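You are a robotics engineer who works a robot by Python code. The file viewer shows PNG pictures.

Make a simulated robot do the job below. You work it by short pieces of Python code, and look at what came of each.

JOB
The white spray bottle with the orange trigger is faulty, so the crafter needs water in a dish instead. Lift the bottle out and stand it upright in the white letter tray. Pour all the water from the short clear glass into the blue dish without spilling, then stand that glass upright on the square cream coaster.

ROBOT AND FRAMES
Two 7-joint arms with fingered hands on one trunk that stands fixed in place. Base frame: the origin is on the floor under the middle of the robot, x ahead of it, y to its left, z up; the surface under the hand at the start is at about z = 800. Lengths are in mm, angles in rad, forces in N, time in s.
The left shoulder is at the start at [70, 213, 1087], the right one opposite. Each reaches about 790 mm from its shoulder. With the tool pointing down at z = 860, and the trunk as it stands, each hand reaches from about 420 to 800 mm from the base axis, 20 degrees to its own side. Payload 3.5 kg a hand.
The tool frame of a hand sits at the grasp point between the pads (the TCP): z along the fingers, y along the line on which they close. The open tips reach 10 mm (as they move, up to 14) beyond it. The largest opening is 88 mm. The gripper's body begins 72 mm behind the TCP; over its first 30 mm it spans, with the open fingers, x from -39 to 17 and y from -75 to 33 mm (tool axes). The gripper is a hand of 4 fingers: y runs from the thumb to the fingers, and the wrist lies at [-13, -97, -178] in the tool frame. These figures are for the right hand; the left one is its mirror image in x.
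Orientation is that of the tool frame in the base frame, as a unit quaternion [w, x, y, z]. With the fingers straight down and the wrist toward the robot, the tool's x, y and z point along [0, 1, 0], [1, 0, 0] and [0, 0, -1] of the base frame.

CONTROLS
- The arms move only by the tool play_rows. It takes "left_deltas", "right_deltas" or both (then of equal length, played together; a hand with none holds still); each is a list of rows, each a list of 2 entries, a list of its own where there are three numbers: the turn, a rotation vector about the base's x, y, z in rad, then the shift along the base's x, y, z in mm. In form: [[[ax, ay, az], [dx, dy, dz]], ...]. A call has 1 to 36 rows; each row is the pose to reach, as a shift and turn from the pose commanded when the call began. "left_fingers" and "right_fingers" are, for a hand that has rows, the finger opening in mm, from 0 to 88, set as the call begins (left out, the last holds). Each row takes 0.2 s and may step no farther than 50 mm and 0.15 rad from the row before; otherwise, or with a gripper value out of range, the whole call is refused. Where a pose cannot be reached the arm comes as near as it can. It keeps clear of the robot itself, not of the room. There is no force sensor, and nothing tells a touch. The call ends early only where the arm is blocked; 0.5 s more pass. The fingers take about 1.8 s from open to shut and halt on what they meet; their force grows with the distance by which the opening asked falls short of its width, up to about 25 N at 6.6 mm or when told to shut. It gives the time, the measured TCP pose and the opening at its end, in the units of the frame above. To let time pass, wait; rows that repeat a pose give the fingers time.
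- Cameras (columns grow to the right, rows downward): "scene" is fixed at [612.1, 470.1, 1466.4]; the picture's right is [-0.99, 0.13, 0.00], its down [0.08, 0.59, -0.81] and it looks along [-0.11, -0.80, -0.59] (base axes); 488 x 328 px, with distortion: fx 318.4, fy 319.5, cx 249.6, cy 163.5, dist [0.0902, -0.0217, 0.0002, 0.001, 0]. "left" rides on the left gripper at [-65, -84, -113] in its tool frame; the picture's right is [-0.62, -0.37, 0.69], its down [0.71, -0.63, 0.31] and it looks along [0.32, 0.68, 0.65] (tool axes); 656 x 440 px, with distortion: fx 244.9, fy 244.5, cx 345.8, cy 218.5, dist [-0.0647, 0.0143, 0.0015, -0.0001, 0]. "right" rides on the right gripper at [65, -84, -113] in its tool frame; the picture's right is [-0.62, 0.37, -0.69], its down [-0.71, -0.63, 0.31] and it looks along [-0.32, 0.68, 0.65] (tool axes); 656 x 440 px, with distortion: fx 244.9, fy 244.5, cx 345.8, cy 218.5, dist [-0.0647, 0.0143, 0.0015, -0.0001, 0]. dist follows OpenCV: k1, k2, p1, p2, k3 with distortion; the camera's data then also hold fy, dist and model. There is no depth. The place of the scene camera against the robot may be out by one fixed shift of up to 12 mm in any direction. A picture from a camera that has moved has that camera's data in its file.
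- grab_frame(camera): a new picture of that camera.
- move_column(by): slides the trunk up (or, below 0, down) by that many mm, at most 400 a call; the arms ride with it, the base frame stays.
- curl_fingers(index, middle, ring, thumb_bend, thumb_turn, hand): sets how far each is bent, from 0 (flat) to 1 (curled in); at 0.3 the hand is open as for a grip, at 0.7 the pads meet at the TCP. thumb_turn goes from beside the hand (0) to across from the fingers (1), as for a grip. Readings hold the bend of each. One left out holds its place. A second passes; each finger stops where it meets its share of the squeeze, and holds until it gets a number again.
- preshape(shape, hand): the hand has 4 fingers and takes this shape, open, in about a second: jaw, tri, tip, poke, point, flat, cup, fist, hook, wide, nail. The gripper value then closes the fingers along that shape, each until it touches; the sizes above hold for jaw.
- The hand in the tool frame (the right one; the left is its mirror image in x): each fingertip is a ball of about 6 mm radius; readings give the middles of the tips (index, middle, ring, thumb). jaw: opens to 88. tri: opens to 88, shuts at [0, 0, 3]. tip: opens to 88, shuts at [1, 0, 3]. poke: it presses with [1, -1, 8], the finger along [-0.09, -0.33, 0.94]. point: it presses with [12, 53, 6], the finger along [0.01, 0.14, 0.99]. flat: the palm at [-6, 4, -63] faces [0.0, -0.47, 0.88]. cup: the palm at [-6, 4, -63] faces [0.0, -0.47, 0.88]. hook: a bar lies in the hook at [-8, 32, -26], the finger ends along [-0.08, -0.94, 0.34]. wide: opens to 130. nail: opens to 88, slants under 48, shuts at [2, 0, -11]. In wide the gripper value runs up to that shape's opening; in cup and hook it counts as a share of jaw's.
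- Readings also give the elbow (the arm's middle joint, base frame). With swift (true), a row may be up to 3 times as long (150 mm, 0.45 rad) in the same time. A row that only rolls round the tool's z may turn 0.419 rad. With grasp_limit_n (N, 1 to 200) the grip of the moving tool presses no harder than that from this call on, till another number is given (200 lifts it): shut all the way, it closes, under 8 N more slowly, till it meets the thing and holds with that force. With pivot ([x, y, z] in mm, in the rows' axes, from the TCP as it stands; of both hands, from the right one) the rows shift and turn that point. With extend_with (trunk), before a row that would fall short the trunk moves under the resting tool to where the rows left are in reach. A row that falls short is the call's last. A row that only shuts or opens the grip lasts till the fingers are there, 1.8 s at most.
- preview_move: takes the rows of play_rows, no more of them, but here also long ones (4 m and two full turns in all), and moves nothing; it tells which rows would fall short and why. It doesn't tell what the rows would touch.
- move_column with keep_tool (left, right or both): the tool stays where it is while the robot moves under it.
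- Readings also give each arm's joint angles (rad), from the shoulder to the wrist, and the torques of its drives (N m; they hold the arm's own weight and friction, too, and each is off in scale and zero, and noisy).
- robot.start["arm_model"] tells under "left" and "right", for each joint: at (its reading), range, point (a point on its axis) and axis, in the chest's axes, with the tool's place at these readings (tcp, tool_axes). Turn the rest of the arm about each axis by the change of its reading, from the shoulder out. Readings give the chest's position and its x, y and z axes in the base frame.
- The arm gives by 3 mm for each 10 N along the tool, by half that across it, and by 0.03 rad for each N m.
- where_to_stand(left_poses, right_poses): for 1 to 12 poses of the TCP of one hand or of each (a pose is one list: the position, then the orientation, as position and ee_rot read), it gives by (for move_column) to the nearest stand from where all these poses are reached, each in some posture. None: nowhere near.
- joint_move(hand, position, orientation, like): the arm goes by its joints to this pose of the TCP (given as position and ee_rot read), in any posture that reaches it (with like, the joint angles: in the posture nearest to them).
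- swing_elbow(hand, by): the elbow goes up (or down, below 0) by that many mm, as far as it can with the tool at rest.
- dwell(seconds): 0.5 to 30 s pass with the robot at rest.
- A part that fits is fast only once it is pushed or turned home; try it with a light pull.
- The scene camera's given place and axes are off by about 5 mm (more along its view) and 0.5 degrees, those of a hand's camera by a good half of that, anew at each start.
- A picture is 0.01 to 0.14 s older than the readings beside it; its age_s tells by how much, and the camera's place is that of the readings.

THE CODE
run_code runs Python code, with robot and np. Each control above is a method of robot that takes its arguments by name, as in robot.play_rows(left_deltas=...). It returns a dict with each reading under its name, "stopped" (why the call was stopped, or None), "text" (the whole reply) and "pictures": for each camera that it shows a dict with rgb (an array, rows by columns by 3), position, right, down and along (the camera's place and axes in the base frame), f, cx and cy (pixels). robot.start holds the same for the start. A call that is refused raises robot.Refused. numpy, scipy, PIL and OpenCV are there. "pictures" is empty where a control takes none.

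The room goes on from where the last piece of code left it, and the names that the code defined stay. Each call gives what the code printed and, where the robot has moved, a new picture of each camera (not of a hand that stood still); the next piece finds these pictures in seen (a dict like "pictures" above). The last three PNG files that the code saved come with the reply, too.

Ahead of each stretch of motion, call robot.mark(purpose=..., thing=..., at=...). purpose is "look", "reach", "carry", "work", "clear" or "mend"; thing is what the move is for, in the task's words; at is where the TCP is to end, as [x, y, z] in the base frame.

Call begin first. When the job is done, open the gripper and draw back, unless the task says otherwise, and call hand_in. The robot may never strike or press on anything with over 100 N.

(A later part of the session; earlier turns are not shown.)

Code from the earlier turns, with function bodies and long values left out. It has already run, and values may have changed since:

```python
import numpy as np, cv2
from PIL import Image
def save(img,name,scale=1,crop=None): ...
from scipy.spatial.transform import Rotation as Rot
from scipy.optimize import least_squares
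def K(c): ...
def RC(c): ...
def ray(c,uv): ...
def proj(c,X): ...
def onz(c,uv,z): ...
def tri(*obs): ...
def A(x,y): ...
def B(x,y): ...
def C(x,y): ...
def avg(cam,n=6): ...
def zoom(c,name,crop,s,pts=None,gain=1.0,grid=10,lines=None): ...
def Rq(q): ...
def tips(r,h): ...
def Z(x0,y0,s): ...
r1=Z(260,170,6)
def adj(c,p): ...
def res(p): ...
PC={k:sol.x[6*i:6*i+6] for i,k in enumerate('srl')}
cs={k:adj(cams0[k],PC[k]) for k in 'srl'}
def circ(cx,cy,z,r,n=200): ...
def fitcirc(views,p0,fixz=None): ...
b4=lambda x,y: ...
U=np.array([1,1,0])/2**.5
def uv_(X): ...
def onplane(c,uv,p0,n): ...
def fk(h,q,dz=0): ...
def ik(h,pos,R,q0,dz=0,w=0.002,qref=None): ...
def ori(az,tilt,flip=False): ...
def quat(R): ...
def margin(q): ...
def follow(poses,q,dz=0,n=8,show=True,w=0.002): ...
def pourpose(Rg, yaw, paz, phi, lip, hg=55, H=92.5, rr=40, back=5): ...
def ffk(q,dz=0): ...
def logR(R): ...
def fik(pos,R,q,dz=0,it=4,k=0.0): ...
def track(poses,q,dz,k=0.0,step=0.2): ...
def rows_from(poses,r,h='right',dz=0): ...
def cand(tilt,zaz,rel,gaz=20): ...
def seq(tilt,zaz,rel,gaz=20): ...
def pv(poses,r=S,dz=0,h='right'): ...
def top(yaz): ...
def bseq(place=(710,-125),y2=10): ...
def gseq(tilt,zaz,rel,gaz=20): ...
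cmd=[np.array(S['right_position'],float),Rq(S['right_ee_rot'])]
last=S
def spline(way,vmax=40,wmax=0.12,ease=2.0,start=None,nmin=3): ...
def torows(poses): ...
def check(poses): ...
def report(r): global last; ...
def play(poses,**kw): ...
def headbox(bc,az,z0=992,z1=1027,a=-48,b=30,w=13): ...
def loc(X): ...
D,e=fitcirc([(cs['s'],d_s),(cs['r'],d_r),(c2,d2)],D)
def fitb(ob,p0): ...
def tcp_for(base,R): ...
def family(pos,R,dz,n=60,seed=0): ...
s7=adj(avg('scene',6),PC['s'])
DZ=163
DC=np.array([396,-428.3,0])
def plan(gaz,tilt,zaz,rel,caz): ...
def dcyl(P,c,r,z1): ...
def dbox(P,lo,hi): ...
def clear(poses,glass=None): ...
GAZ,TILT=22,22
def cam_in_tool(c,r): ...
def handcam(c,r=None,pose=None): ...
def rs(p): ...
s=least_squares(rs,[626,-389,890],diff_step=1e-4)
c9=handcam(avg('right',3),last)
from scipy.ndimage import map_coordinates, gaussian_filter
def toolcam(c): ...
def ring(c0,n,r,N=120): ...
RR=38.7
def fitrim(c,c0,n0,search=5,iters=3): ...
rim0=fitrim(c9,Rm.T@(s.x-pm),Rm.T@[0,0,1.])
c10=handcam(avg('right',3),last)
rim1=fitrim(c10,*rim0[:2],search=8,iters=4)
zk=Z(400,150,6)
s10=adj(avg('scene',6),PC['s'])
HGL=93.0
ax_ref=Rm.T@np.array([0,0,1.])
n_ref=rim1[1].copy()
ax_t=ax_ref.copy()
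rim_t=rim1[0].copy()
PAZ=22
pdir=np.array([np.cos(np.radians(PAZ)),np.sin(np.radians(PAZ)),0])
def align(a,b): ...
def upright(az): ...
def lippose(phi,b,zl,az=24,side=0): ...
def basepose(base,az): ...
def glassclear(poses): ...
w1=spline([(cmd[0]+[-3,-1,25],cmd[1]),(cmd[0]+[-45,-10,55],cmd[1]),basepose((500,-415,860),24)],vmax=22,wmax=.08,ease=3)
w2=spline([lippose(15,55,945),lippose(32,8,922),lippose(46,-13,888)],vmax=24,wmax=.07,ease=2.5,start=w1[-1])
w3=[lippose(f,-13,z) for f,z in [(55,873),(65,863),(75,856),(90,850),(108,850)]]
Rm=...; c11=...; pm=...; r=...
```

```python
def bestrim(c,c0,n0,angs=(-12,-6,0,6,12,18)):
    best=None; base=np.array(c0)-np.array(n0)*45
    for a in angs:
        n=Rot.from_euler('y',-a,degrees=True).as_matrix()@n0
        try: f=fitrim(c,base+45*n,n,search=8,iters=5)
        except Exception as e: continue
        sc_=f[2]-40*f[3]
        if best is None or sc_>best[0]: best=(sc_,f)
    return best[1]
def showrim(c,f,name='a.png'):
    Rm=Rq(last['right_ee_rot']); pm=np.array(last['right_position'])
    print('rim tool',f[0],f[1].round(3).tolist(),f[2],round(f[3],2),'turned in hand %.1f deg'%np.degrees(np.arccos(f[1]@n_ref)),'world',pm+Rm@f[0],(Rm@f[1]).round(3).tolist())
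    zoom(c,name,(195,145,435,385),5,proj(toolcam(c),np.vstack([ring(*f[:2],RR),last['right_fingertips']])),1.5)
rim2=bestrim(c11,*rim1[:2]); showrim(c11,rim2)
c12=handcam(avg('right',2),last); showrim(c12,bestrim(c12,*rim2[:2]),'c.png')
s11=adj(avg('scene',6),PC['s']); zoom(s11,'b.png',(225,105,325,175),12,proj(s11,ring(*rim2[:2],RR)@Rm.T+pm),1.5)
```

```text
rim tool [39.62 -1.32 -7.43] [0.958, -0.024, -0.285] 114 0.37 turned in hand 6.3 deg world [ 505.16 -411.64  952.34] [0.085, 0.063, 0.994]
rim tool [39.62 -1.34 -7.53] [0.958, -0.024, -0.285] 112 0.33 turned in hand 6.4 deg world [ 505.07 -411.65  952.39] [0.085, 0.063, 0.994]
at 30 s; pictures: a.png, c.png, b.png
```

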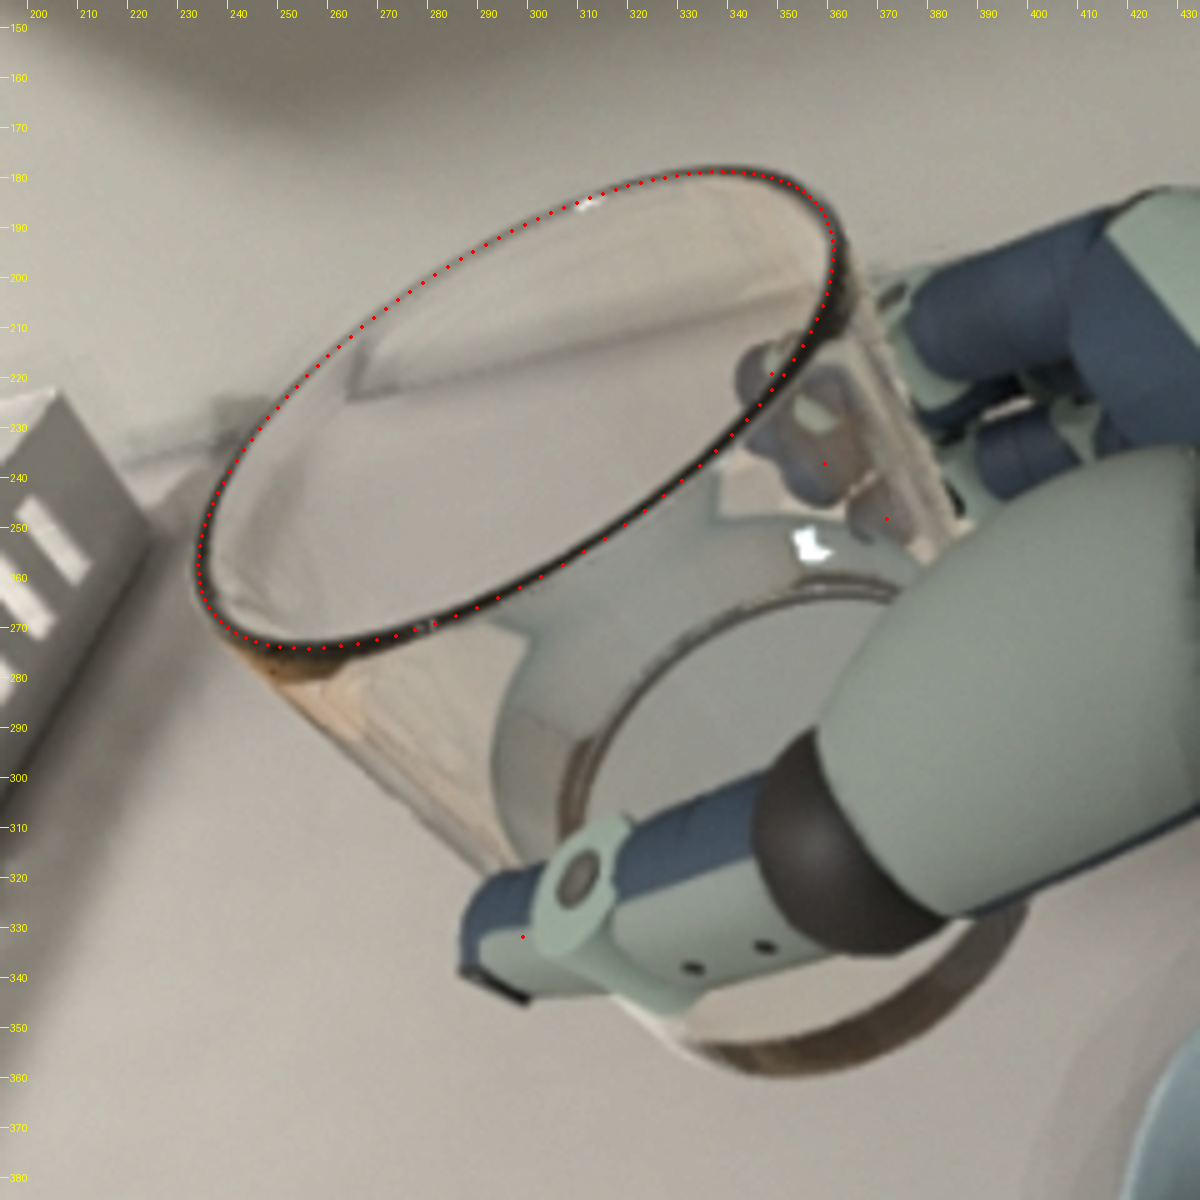

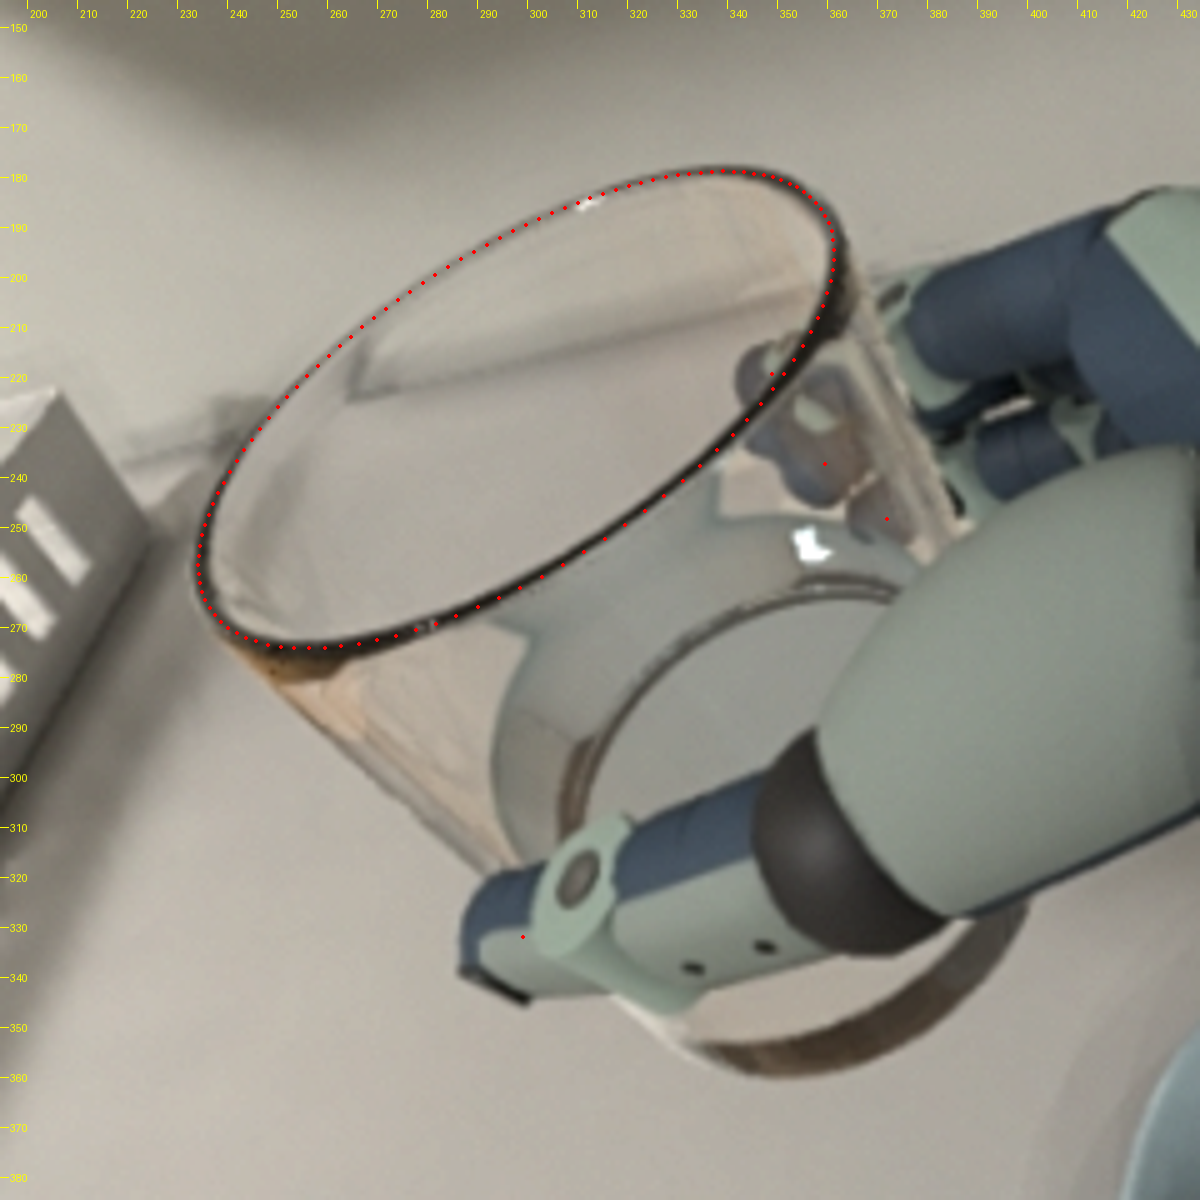

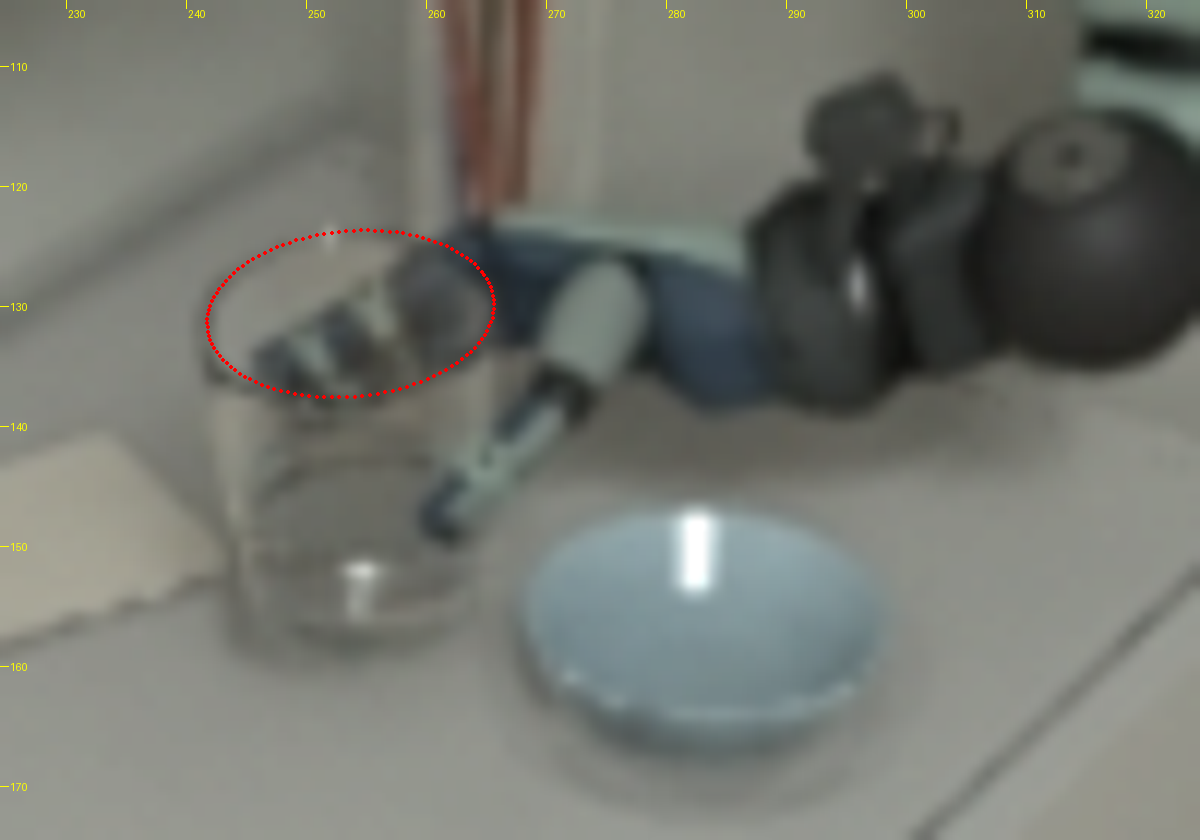

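```python
def setglass(f):
    global ax_t,rim_t
    rim_t=f[0].copy(); ax_t=align(n_ref,f[1])@ax_ref
setglass(rim2)
zoom(c12,'b.png',(400,320,540,440),7,None,1.5,lines=[proj(c12,circ(*D)[(np.abs(proj(c12,circ(*D))-[450,400])<200).all(1)])])
w2=spline([lippose(20,55,946),lippose(35,10,922),lippose(46,-13,890)],vmax=22,wmax=.06,ease=2.5)
w3=[lippose(f,-13,z) for f,z in [(55,874),(65,863),(75,856),(90,850),(112,850)]]
print(len(w2),check(w2+w3)); print(glassclear(w2+w3)); print(clear(w2+w3))
Q,E,PP,keys=track(w2+w3,np.array(last['right_joint angles']),DZ,0.1,0.1)
print('margin',min(margin(q) for q in Q),(PP[:,3:6]@U).min(0),E.max()); print(Q[keys][::2])
```

```text
15 ok
[(31, 59, 7), (31, 60, 8), (31, 62, 10), (29, 63, 13), (27, 64, 16), (26, 63, 20), (25, 62, 23), (22, 59, 26), (19, 56, 30), (16, 53, 33), (13, 50, 36), (13, 44, 40), (15, 38, 43), (15, 33, 45), (15, 32, 46), (12, 27, 55), (11, 31, 65), (12, 39, 75), (15, 52, 90), (15, 52, 112)]
{'bottle': 247, 'dish': 46, 'jar': 119, 'org': 111, 'top': 69, 'tray': 209, 'back': 200, 'side': 140}
margin 0.055139186225118264 [-197.94 -205.21 -146.55] 0.06894787703193703
[[ 1.56  0.78 -0.13  1.69 -1.31  1.02  0.04]
 [ 1.61  0.86 -0.17  1.82 -1.4   0.96 -0.15]
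 [ 1.73  1.01 -0.25  1.99 -1.39  0.86 -0.34]
 [ 1.92  1.08 -0.41  2.11 -1.27  0.82 -0.4 ]
 [ 2.05  1.04 -0.57  2.16 -1.16  0.84 -0.35]
 [ 2.11  0.96 -0.65  2.2  -1.02  0.87 -0.24]
 [ 2.11  0.87 -0.65  2.21 -0.83  0.9  -0.09]
 [ 2.1   0.84 -0.64  2.21 -0.73  0.92 -0.01]
 [ 2.1   0.52 -0.37  2.2   0.18  0.75  0.72]
 [ 2.02  0.23 -0.2   2.02  0.56  0.19  0.87]]
at 30 s; pictures: scene, b.png
```

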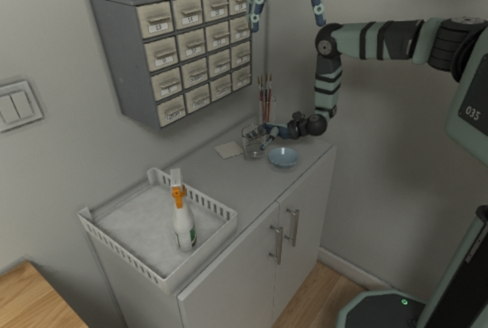

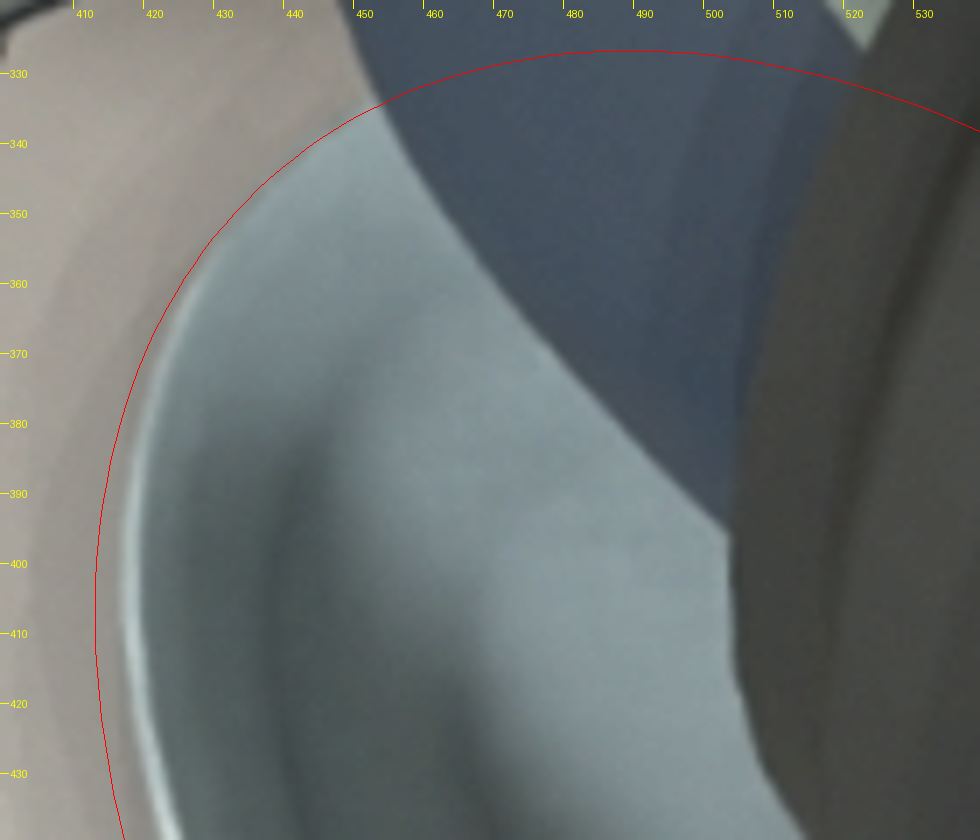

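```python
DC=np.array([396.5,-430.3,0])
w2=spline([lippose(20,55,946),lippose(35,10,922),lippose(46,-13,890)],vmax=20,wmax=.055,ease=2.5)
print(len(w2),check(w2))
def lipnow(f):
    Rm=Rq(last['right_ee_rot']); pm=np.array(last['right_position']); a=Rm@(align(n_ref,f[1])@ax_ref)
    P=ring(f[0],align(n_ref,f[1])@ax_ref,39,360)@Rm.T+pm; L=P[P[:,2].argmin()]
    print('tilt %.1f az %.1f lip'%(np.degrees(np.arccos(a[2])),np.degrees(np.arctan2(a[1],a[0]))),L,'along/side',((L-DC)@pdir).round(1),((L-DC)@np.cross([0,0,1],pdir)).round(1))
if check(w2)=='ok':
    r=play(w2)
    c13=handcam(avg('right',2),last); rim3=bestrim(c13,*rim2[:2],angs=(-18,-12,-6,0,6,12)); showrim(c13,rim3); lipnow(rim3)
    s13=adj(avg('scene',6),PC['s']); zoom(s13,'b.png',(245,105,345,185),12,None,1.5)
```

```text
17 ok
t 33.4 stopped None pos [328.6, -458.2, 895.0] dpos [-1.97 -0.12  2.17] drot [-0.002, 0.003, -0.002] w 74.4
 q [2.094, 0.841, -0.646, 2.215, -0.775, 0.925, -0.047] elbow [240.3, -445.8, 1322.5] u -145 chest [3.4, -3.6, 1253.3]
 tips [[3.3, 42.7, 4.1], [-9.2, 37.9, 3.7], [-22.3, 36.9, 0.1], [-0.8, -43.4, 3.0]] tau [7.31, -5.22, -0.1, 0.58, -0.84, 0.52, 0.1]
rim tool [39.59 -0.76 -8.57] [0.941, -0.026, -0.338] 113 0.3 turned in hand 3.2 deg world [ 357.17 -446.21  921.1 ] [0.619, 0.265, 0.739]
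tilt 43.0 az 22.0 lip [ 383.64 -435.58  894.5 ] along/side -13.9 -0.1
at 34 s; pictures: scene, right, a.png, b.png
```

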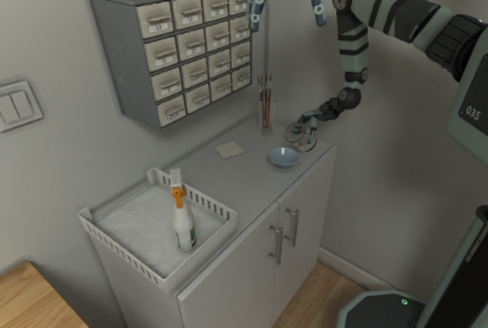

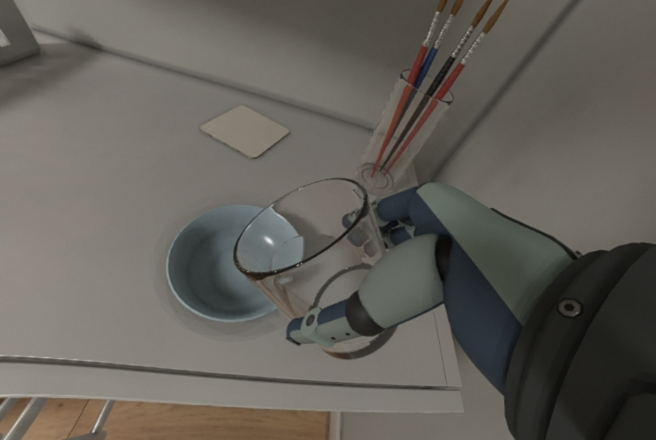

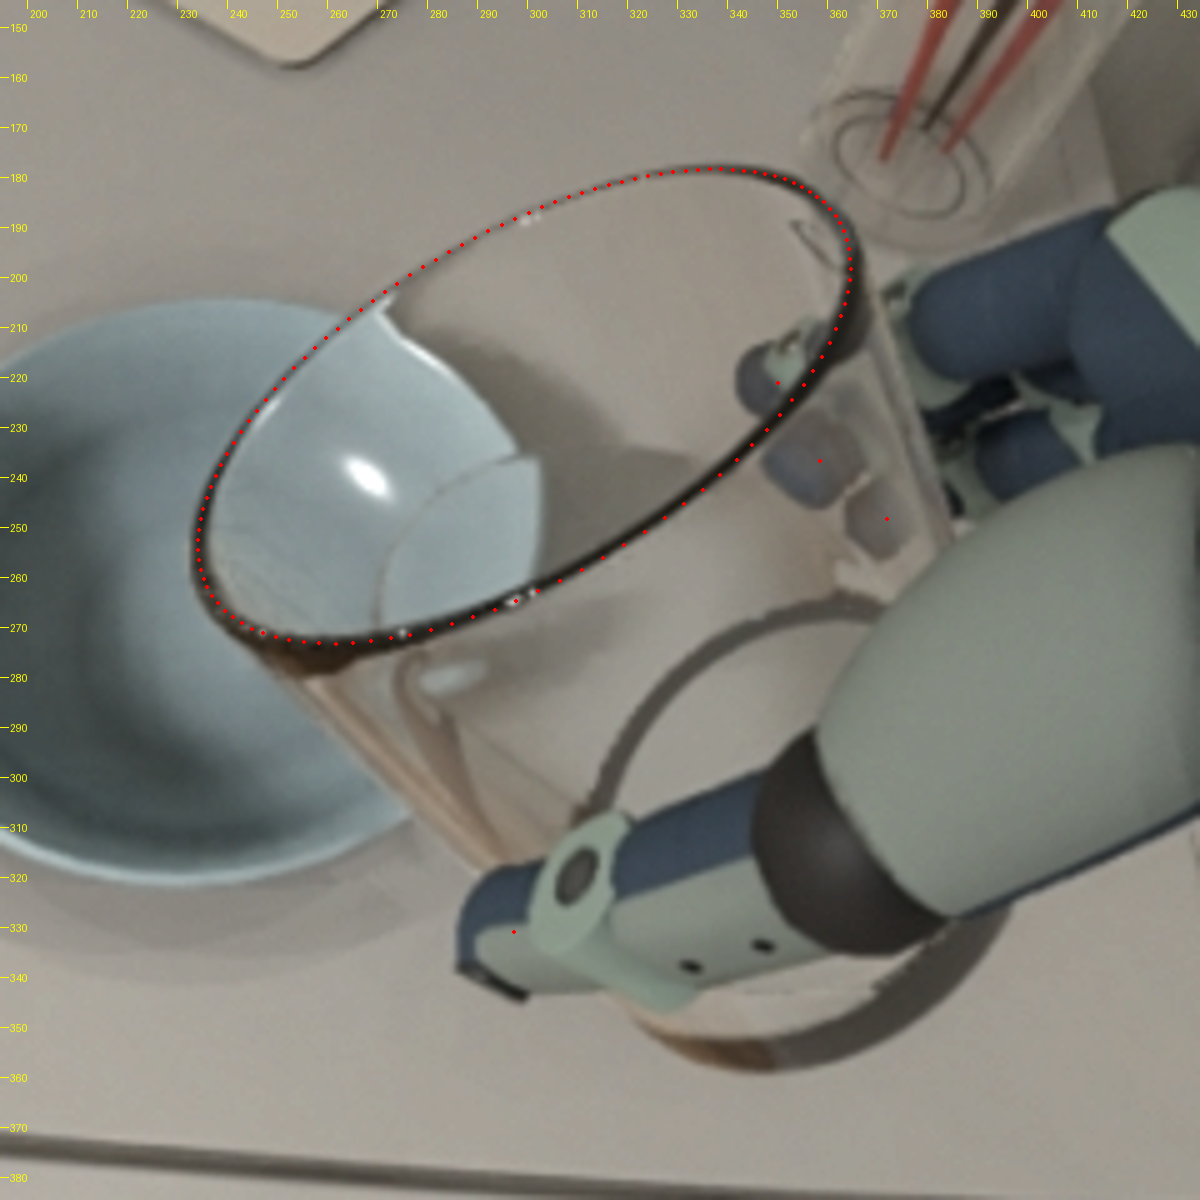

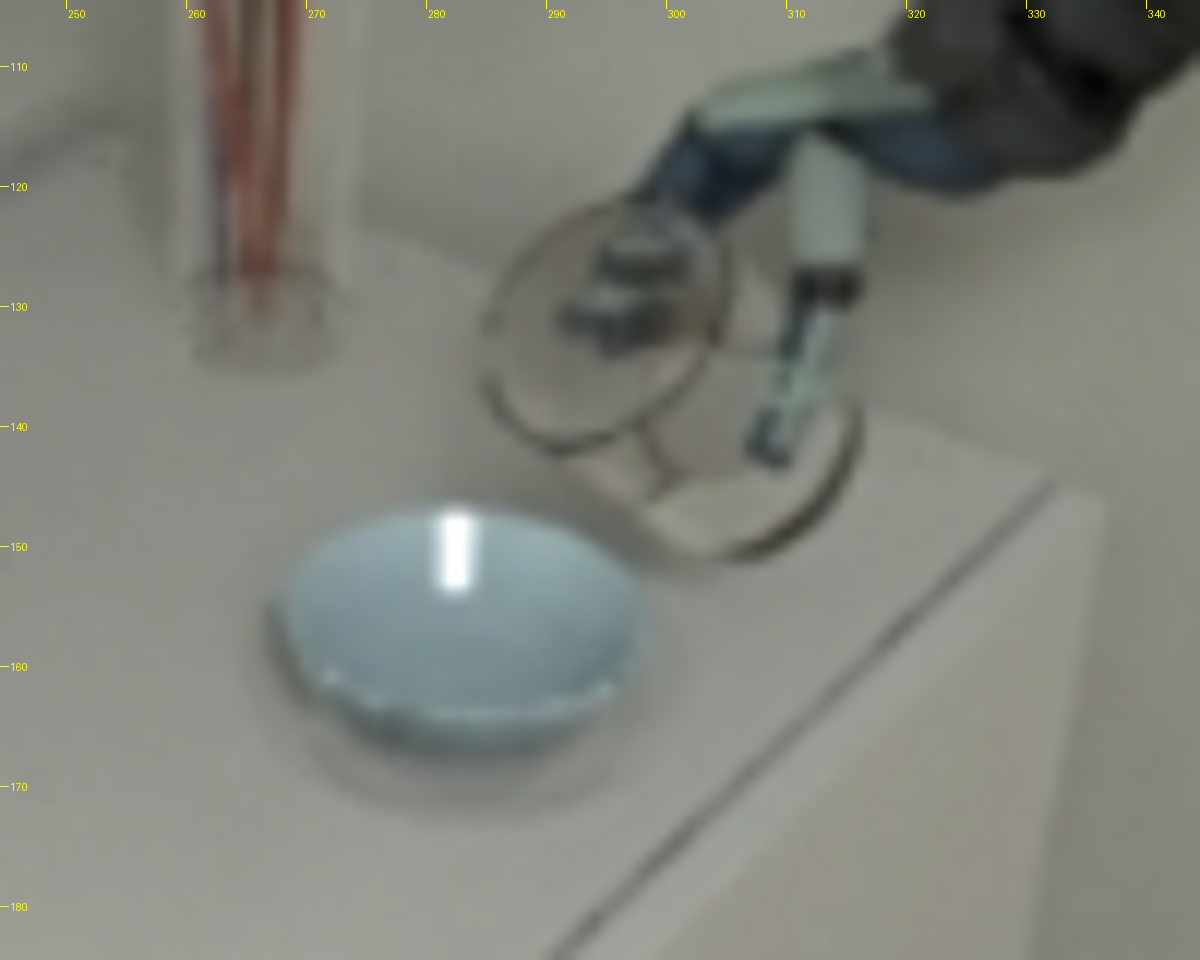

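```python
cc=np.array([[559.5,-601.2,801],[525.5,-517.2,801],[607,-483.1,801],[643.5,-566.3,801],[559.5,-601.2,801]])
zoom(c13,'a.png',(150,90,330,340),5,None,1.4,lines=[proj(c13,circ(DC[0],DC[1],833.6,53.6)),proj(c13,cc)])
```

```text
at 34 s; pictures: a.png
```

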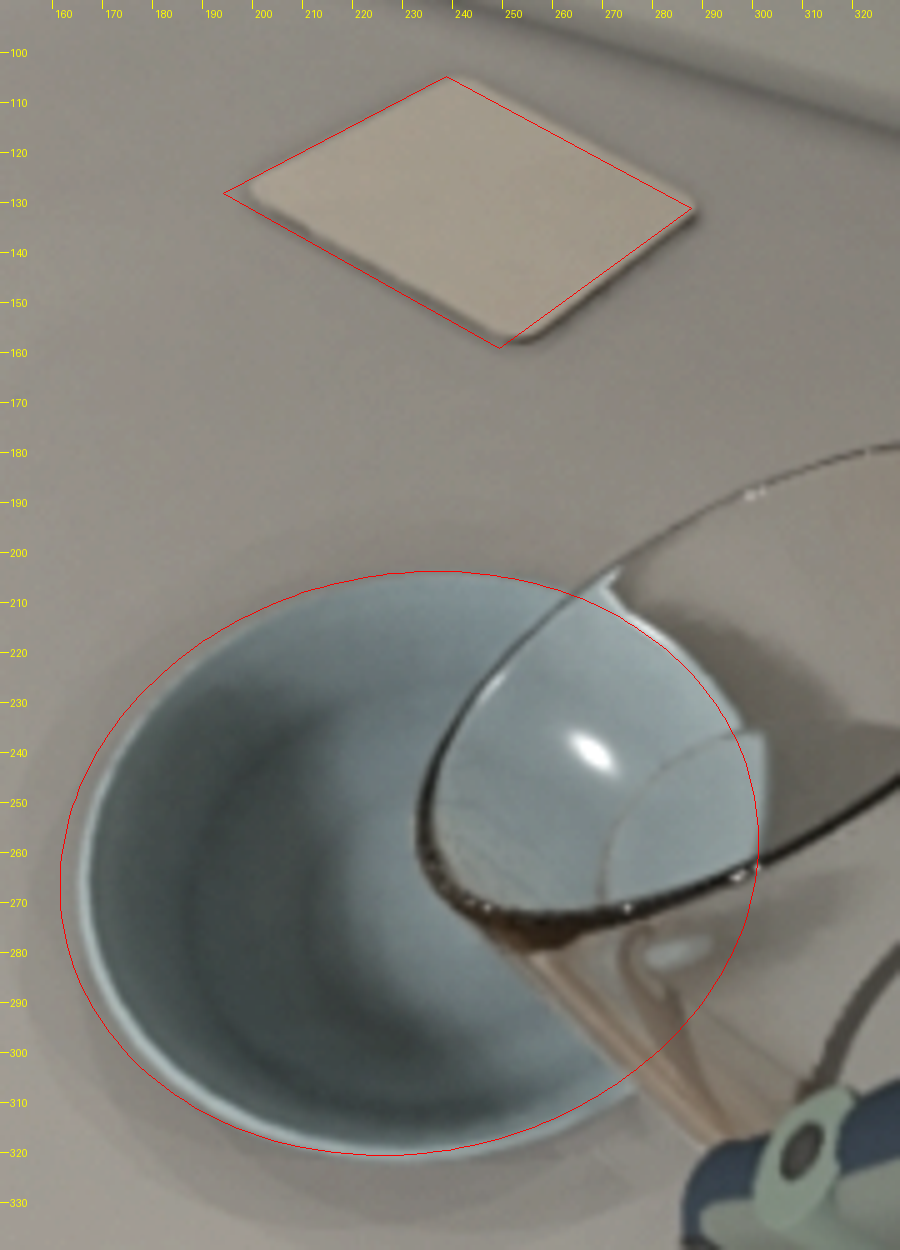

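```python
zd=Z(150,90,5)
dp=[zd(78,880),zd(105,755),zd(200,640),zd(320,590),zd(450,571),zd(560,590),zd(110,1010),zd(220,1115),zd(390,1162),zd(520,1145),zd(630,1098)]
def rs(p):
    P=proj(c13,circ(p[0],p[1],833.6,p[2],3000)); return [np.linalg.norm(P-uv,axis=1).min() for uv in dp]
so=least_squares(rs,[395,-433,53],diff_step=1e-4); print(so.x,so.fun)
cq=np.array([onz(c13,zd(*p),801) for p in [(243,190),(457,72),(705,208),(518,347)]]); print(cq,cq.mean(0))
DC=np.array([so.x[0],so.x[1],0]); CC=cq.mean(0)[:2]
setglass(rim3); err=np.array(last['right_position'])-cmd[0]
def zlip(f): return float(np.interp(f,[43,50,55,60,65,75,85,90,115],[894,882,875,869,864,857,852,851,851]))
def pp(f,b=-13):
    p,R=lippose(f,b,zlip(f)); return p-err*.8,R
fs=[44,46.5,49.5,52.5,55.5,58,60,62,64,66,68,70,71.5,72.5]
w3=[pp(f) for f in fs]; print(check(w3+[pp(f) for f in [80,90,100,112]]),glassclear(w3))
if check(w3)=='ok':
    robot.mark(purpose='work',thing='pour water from the short clear glass into the blue dish',at=pp(110)[0].tolist())
    r=play(w3)
    cA=handcam(robot.grab_frame(camera='right')['pictures']['right'],last); sA=robot.grab_frame(camera='scene')['pictures']['scene']
    zoom(sA,'b.png',(245,105,345,185),12,None,1.5)
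```

```text
[ 394.92 -432.58   54.54] [0.85 0.7  1.89 0.08 0.43 1.21 0.47 0.36 0.18 0.14 0.66]
[[ 606.99 -488.28  801.  ]
 [ 644.83 -570.59  801.  ]
 [ 558.53 -605.65  801.  ]
 [ 524.18 -521.75  801.  ]] [ 583.64 -546.57  801.  ]
ok [(12, 30, 44), (12, 29, 46), (11, 27, 50), (11, 27, 52), (10, 27, 55), (10, 27, 58), (10, 28, 60), (10, 29, 62), (10, 30, 64), (10, 31, 66), (10, 33, 68), (11, 34, 70), (11, 35, 71), (11, 36, 72)]
t 37.1 stopped None pos [335.0, -456.3, 887.9] dpos [-1.81  0.78  1.14] drot [0.002, -0.005, -0.004] w 74.5
 q [2.065, 0.367, -0.305, 2.161, 0.372, 0.552, 0.873] elbow [320.7, -324.9, 1356.3] u -3 chest [3.1, -3.1, 1251.6]
 tips [[4.8, 43.6, 4.8], [-9.2, 37.9, 3.7], [-22.3, 36.9, 0.1], [-0.8, -43.4, 3.0]] tau [10.28, -3.44, -1.17, -0.74, 1.1, 0.39, 0.08]
at 37 s; pictures: scene, right, b.png
```

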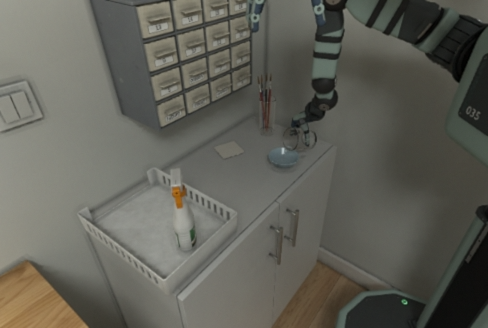

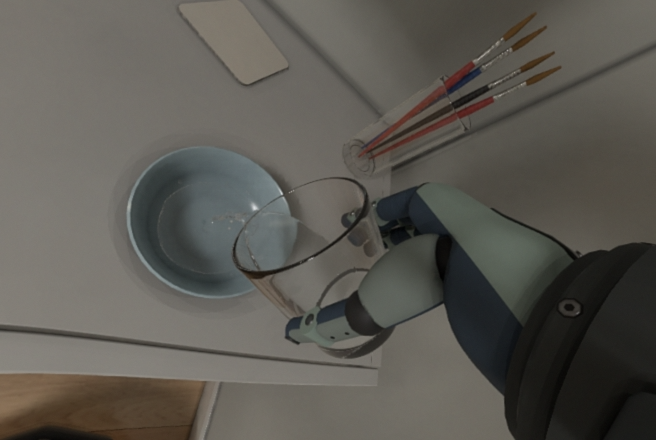

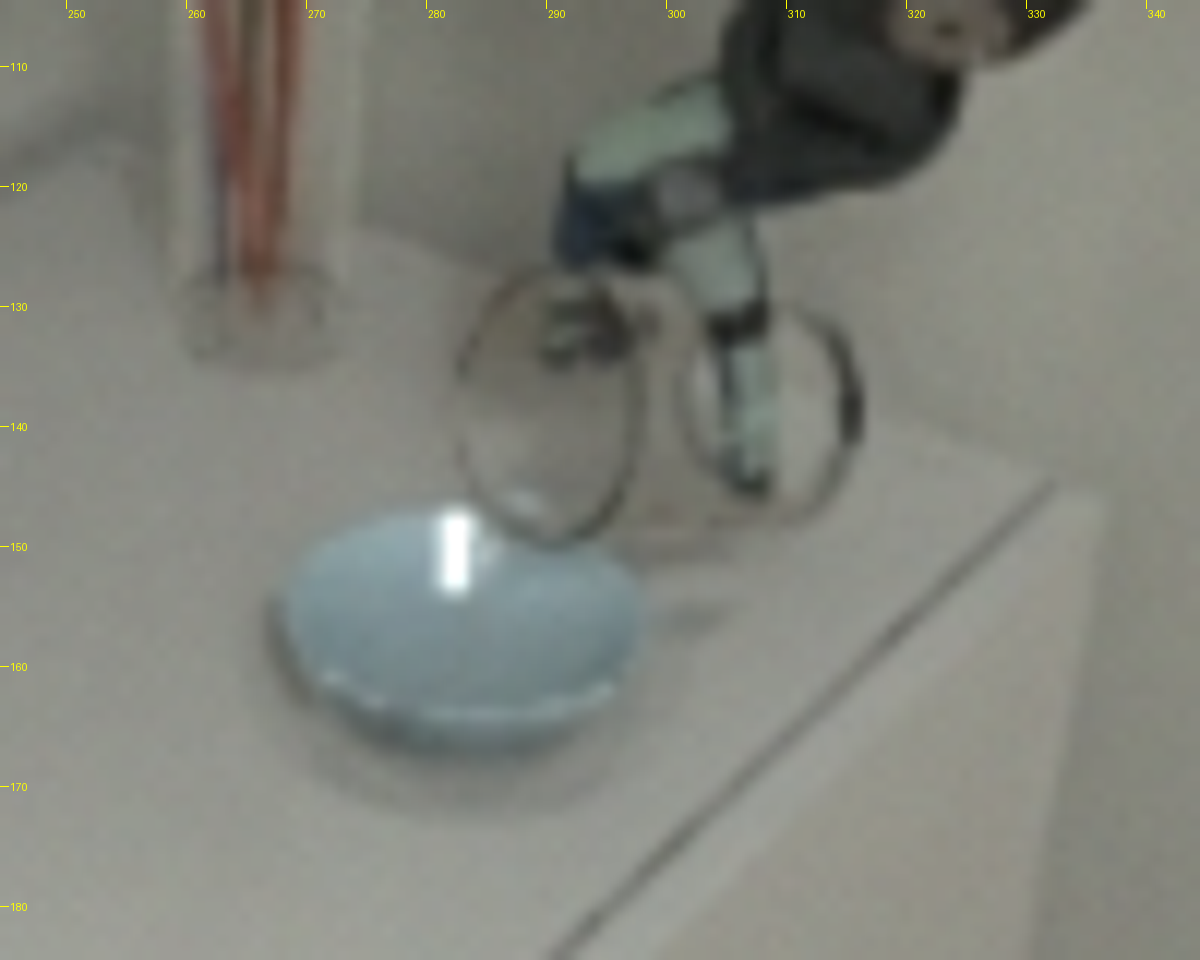

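```python
cB=handcam(avg('right',3),last); rim4=bestrim(cB,*rim3[:2],angs=(-12,-6,0,6)); showrim(cB,rim4); lipnow(rim4)
Xs=onz(cs['s'],(302,156),797); print(Xs,proj(cB,Xs))
zoom(cB,'c.png',(110,120,410,380),4,proj(cB,Xs),1.5)
sB=avg('scene',8); zoom(sB,'b.png',(255,120,335,180),14,None,1.6)
```

```text
rim tool [39.73 -0.67 -8.9 ] [0.934, -0.03, -0.355] 106 0.26 turned in hand 2.3 deg world [ 371.94 -441.15  895.88] [0.869, 0.366, 0.334]
tilt 71.1 az 22.0 lip [ 383.65 -436.46  858.98] along/side -11.9 0.6
[ 317.19 -466.14  797.  ] [[283.13 291.6 ]]
at 43 s; pictures: a.png, c.png, b.png
```

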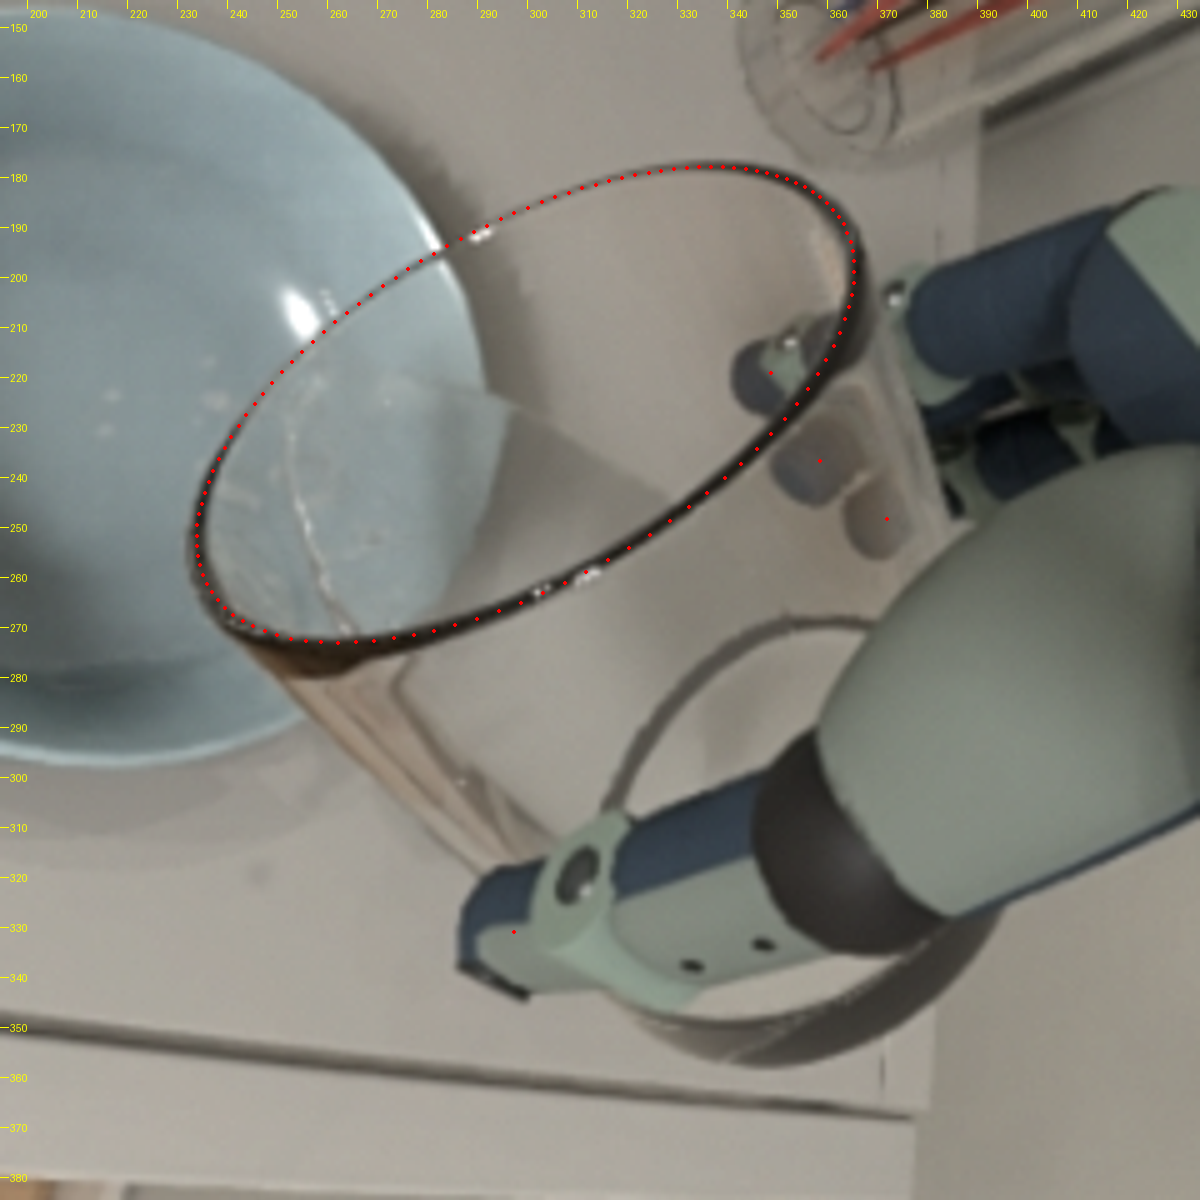

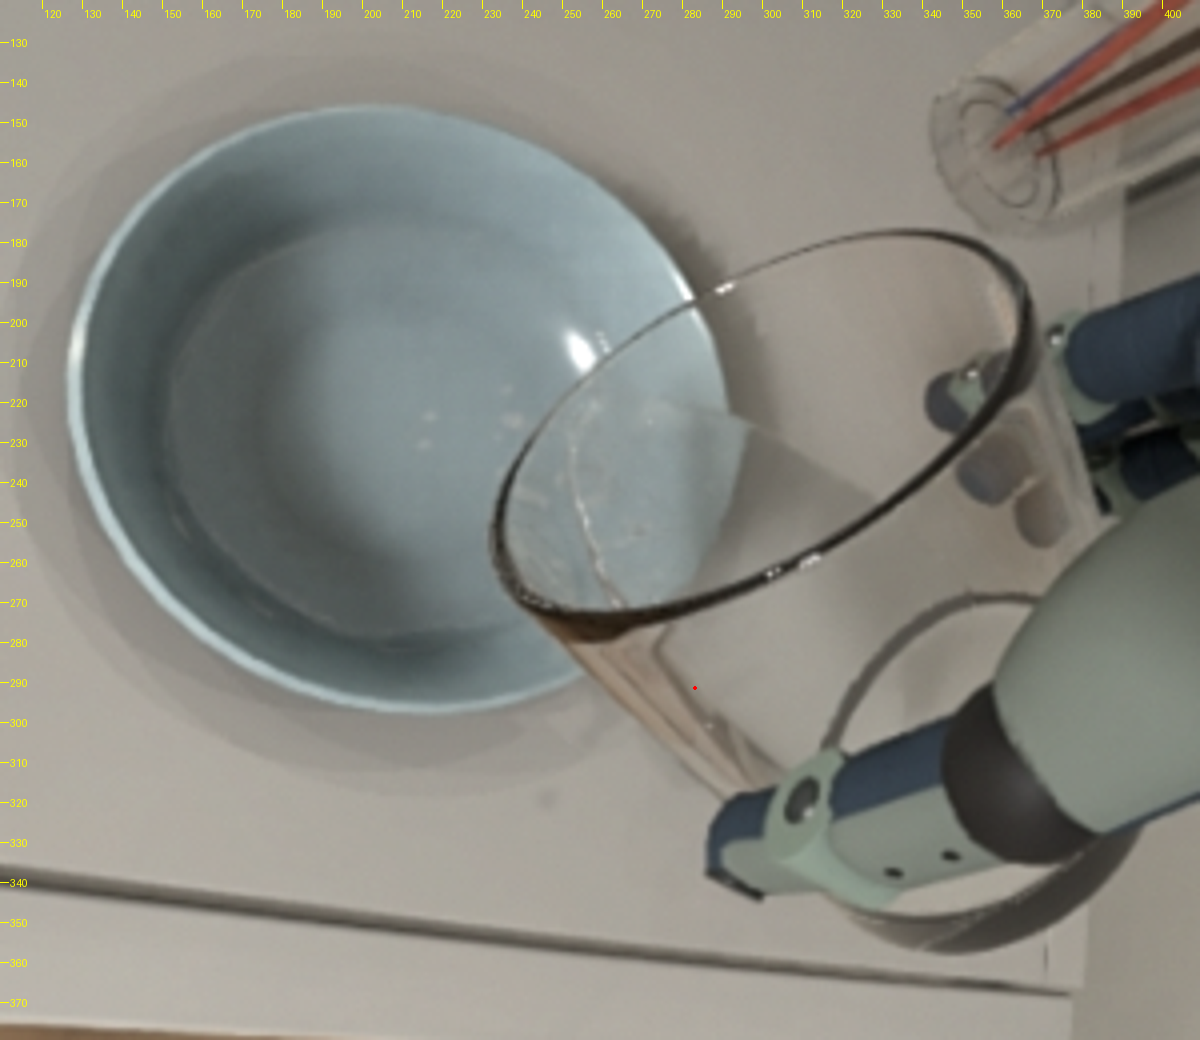

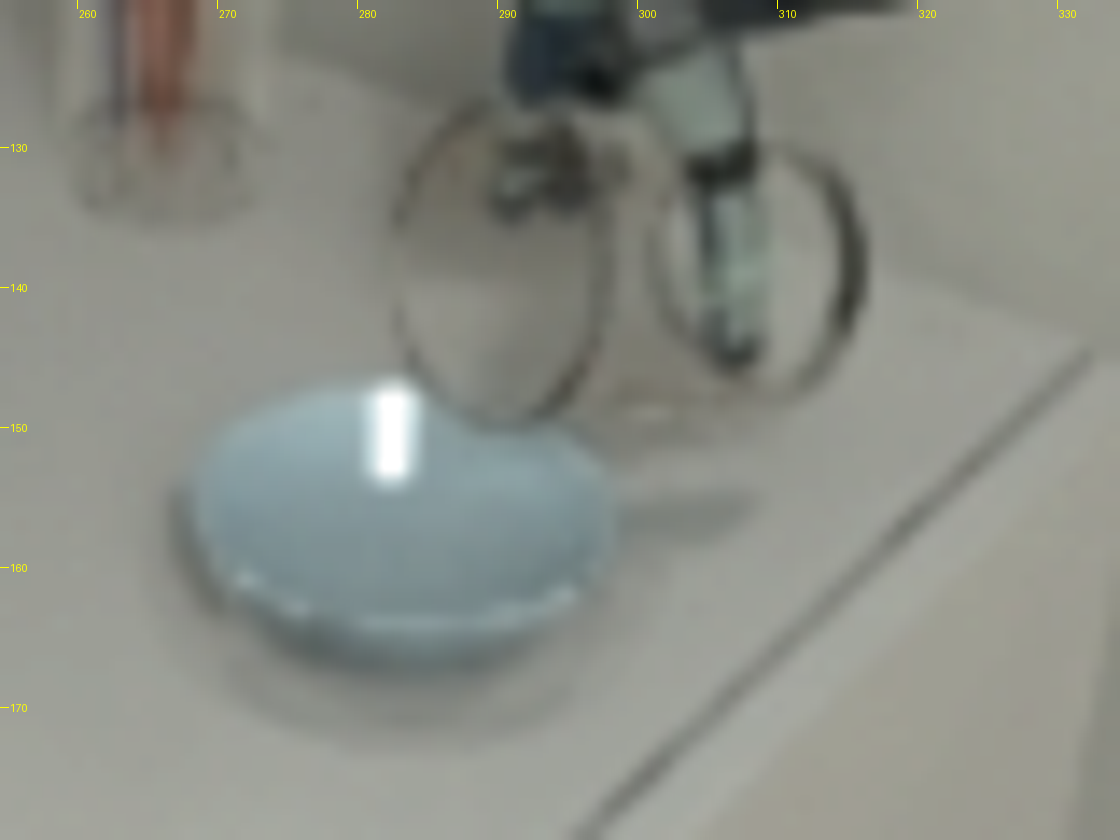

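```python
sC=avg('scene',10); cC=handcam(avg('right',3),last)
base=s7['rgb'].astype(float)
def dif(c):
    a=c['rgb'].astype(float); k=base[175:200,240:270].mean((0,1))/a[175:200,240:270].mean((0,1)); return a*k
crop=(slice(138,172),slice(280,325))
ims=[]
for c in [s13,sA,sB,sC]:
    a=dif(c); d=(a-base)[crop]; ims.append(np.hstack([np.clip((a[crop]-60)*3.2,0,255),np.clip(128+d*6,0,255)]))
    print((a/base)[155:158,300:306].mean((0,1)).round(3).tolist(),(a/base)[149:152,299:305].mean((0,1)).round(3).tolist())
Image.fromarray(np.vstack(ims).astype(np.uint8)).resize((90*11,34*4*11),Image.BICUBIC).save('a.png')
cC2=dict(cC); cC2['rgb']=np.clip((cC['rgb'].astype(float)-60)*3,0,255).astype(np.uint8)
zoom(cC2,'b.png',(200,200,360,350),8,None,1.0,lines=[proj(cC,np.array([onz(cs['s'],p,797) for p in [(298,155),(308,154.5),(308,157),(298,158),(298,155)]]))])
```

```text
code43:10: RuntimeWarning: divide by zero encountered in divide
  print((a/base)[155:158,300:306].mean((0,1)).round(3).tolist(),(a/base)[149:152,299:305].mean((0,1)).round(3).tolist())
code43:10: RuntimeWarning: invalid value encountered in divide
  print((a/base)[155:158,300:306].mean((0,1)).round(3).tolist(),(a/base)[149:152,299:305].mean((0,1)).round(3).tolist())
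[0.981, 0.983, 0.985] [0.885, 0.878, 0.861]
[0.887, 0.896, 0.899] [0.81, 0.797, 0.788]
[0.85, 0.867, 0.871] [0.821, 0.817, 0.801]
[0.849, 0.869, 0.873] [0.815, 0.811, 0.798]
at 44 s; pictures: a.png, b.png
```

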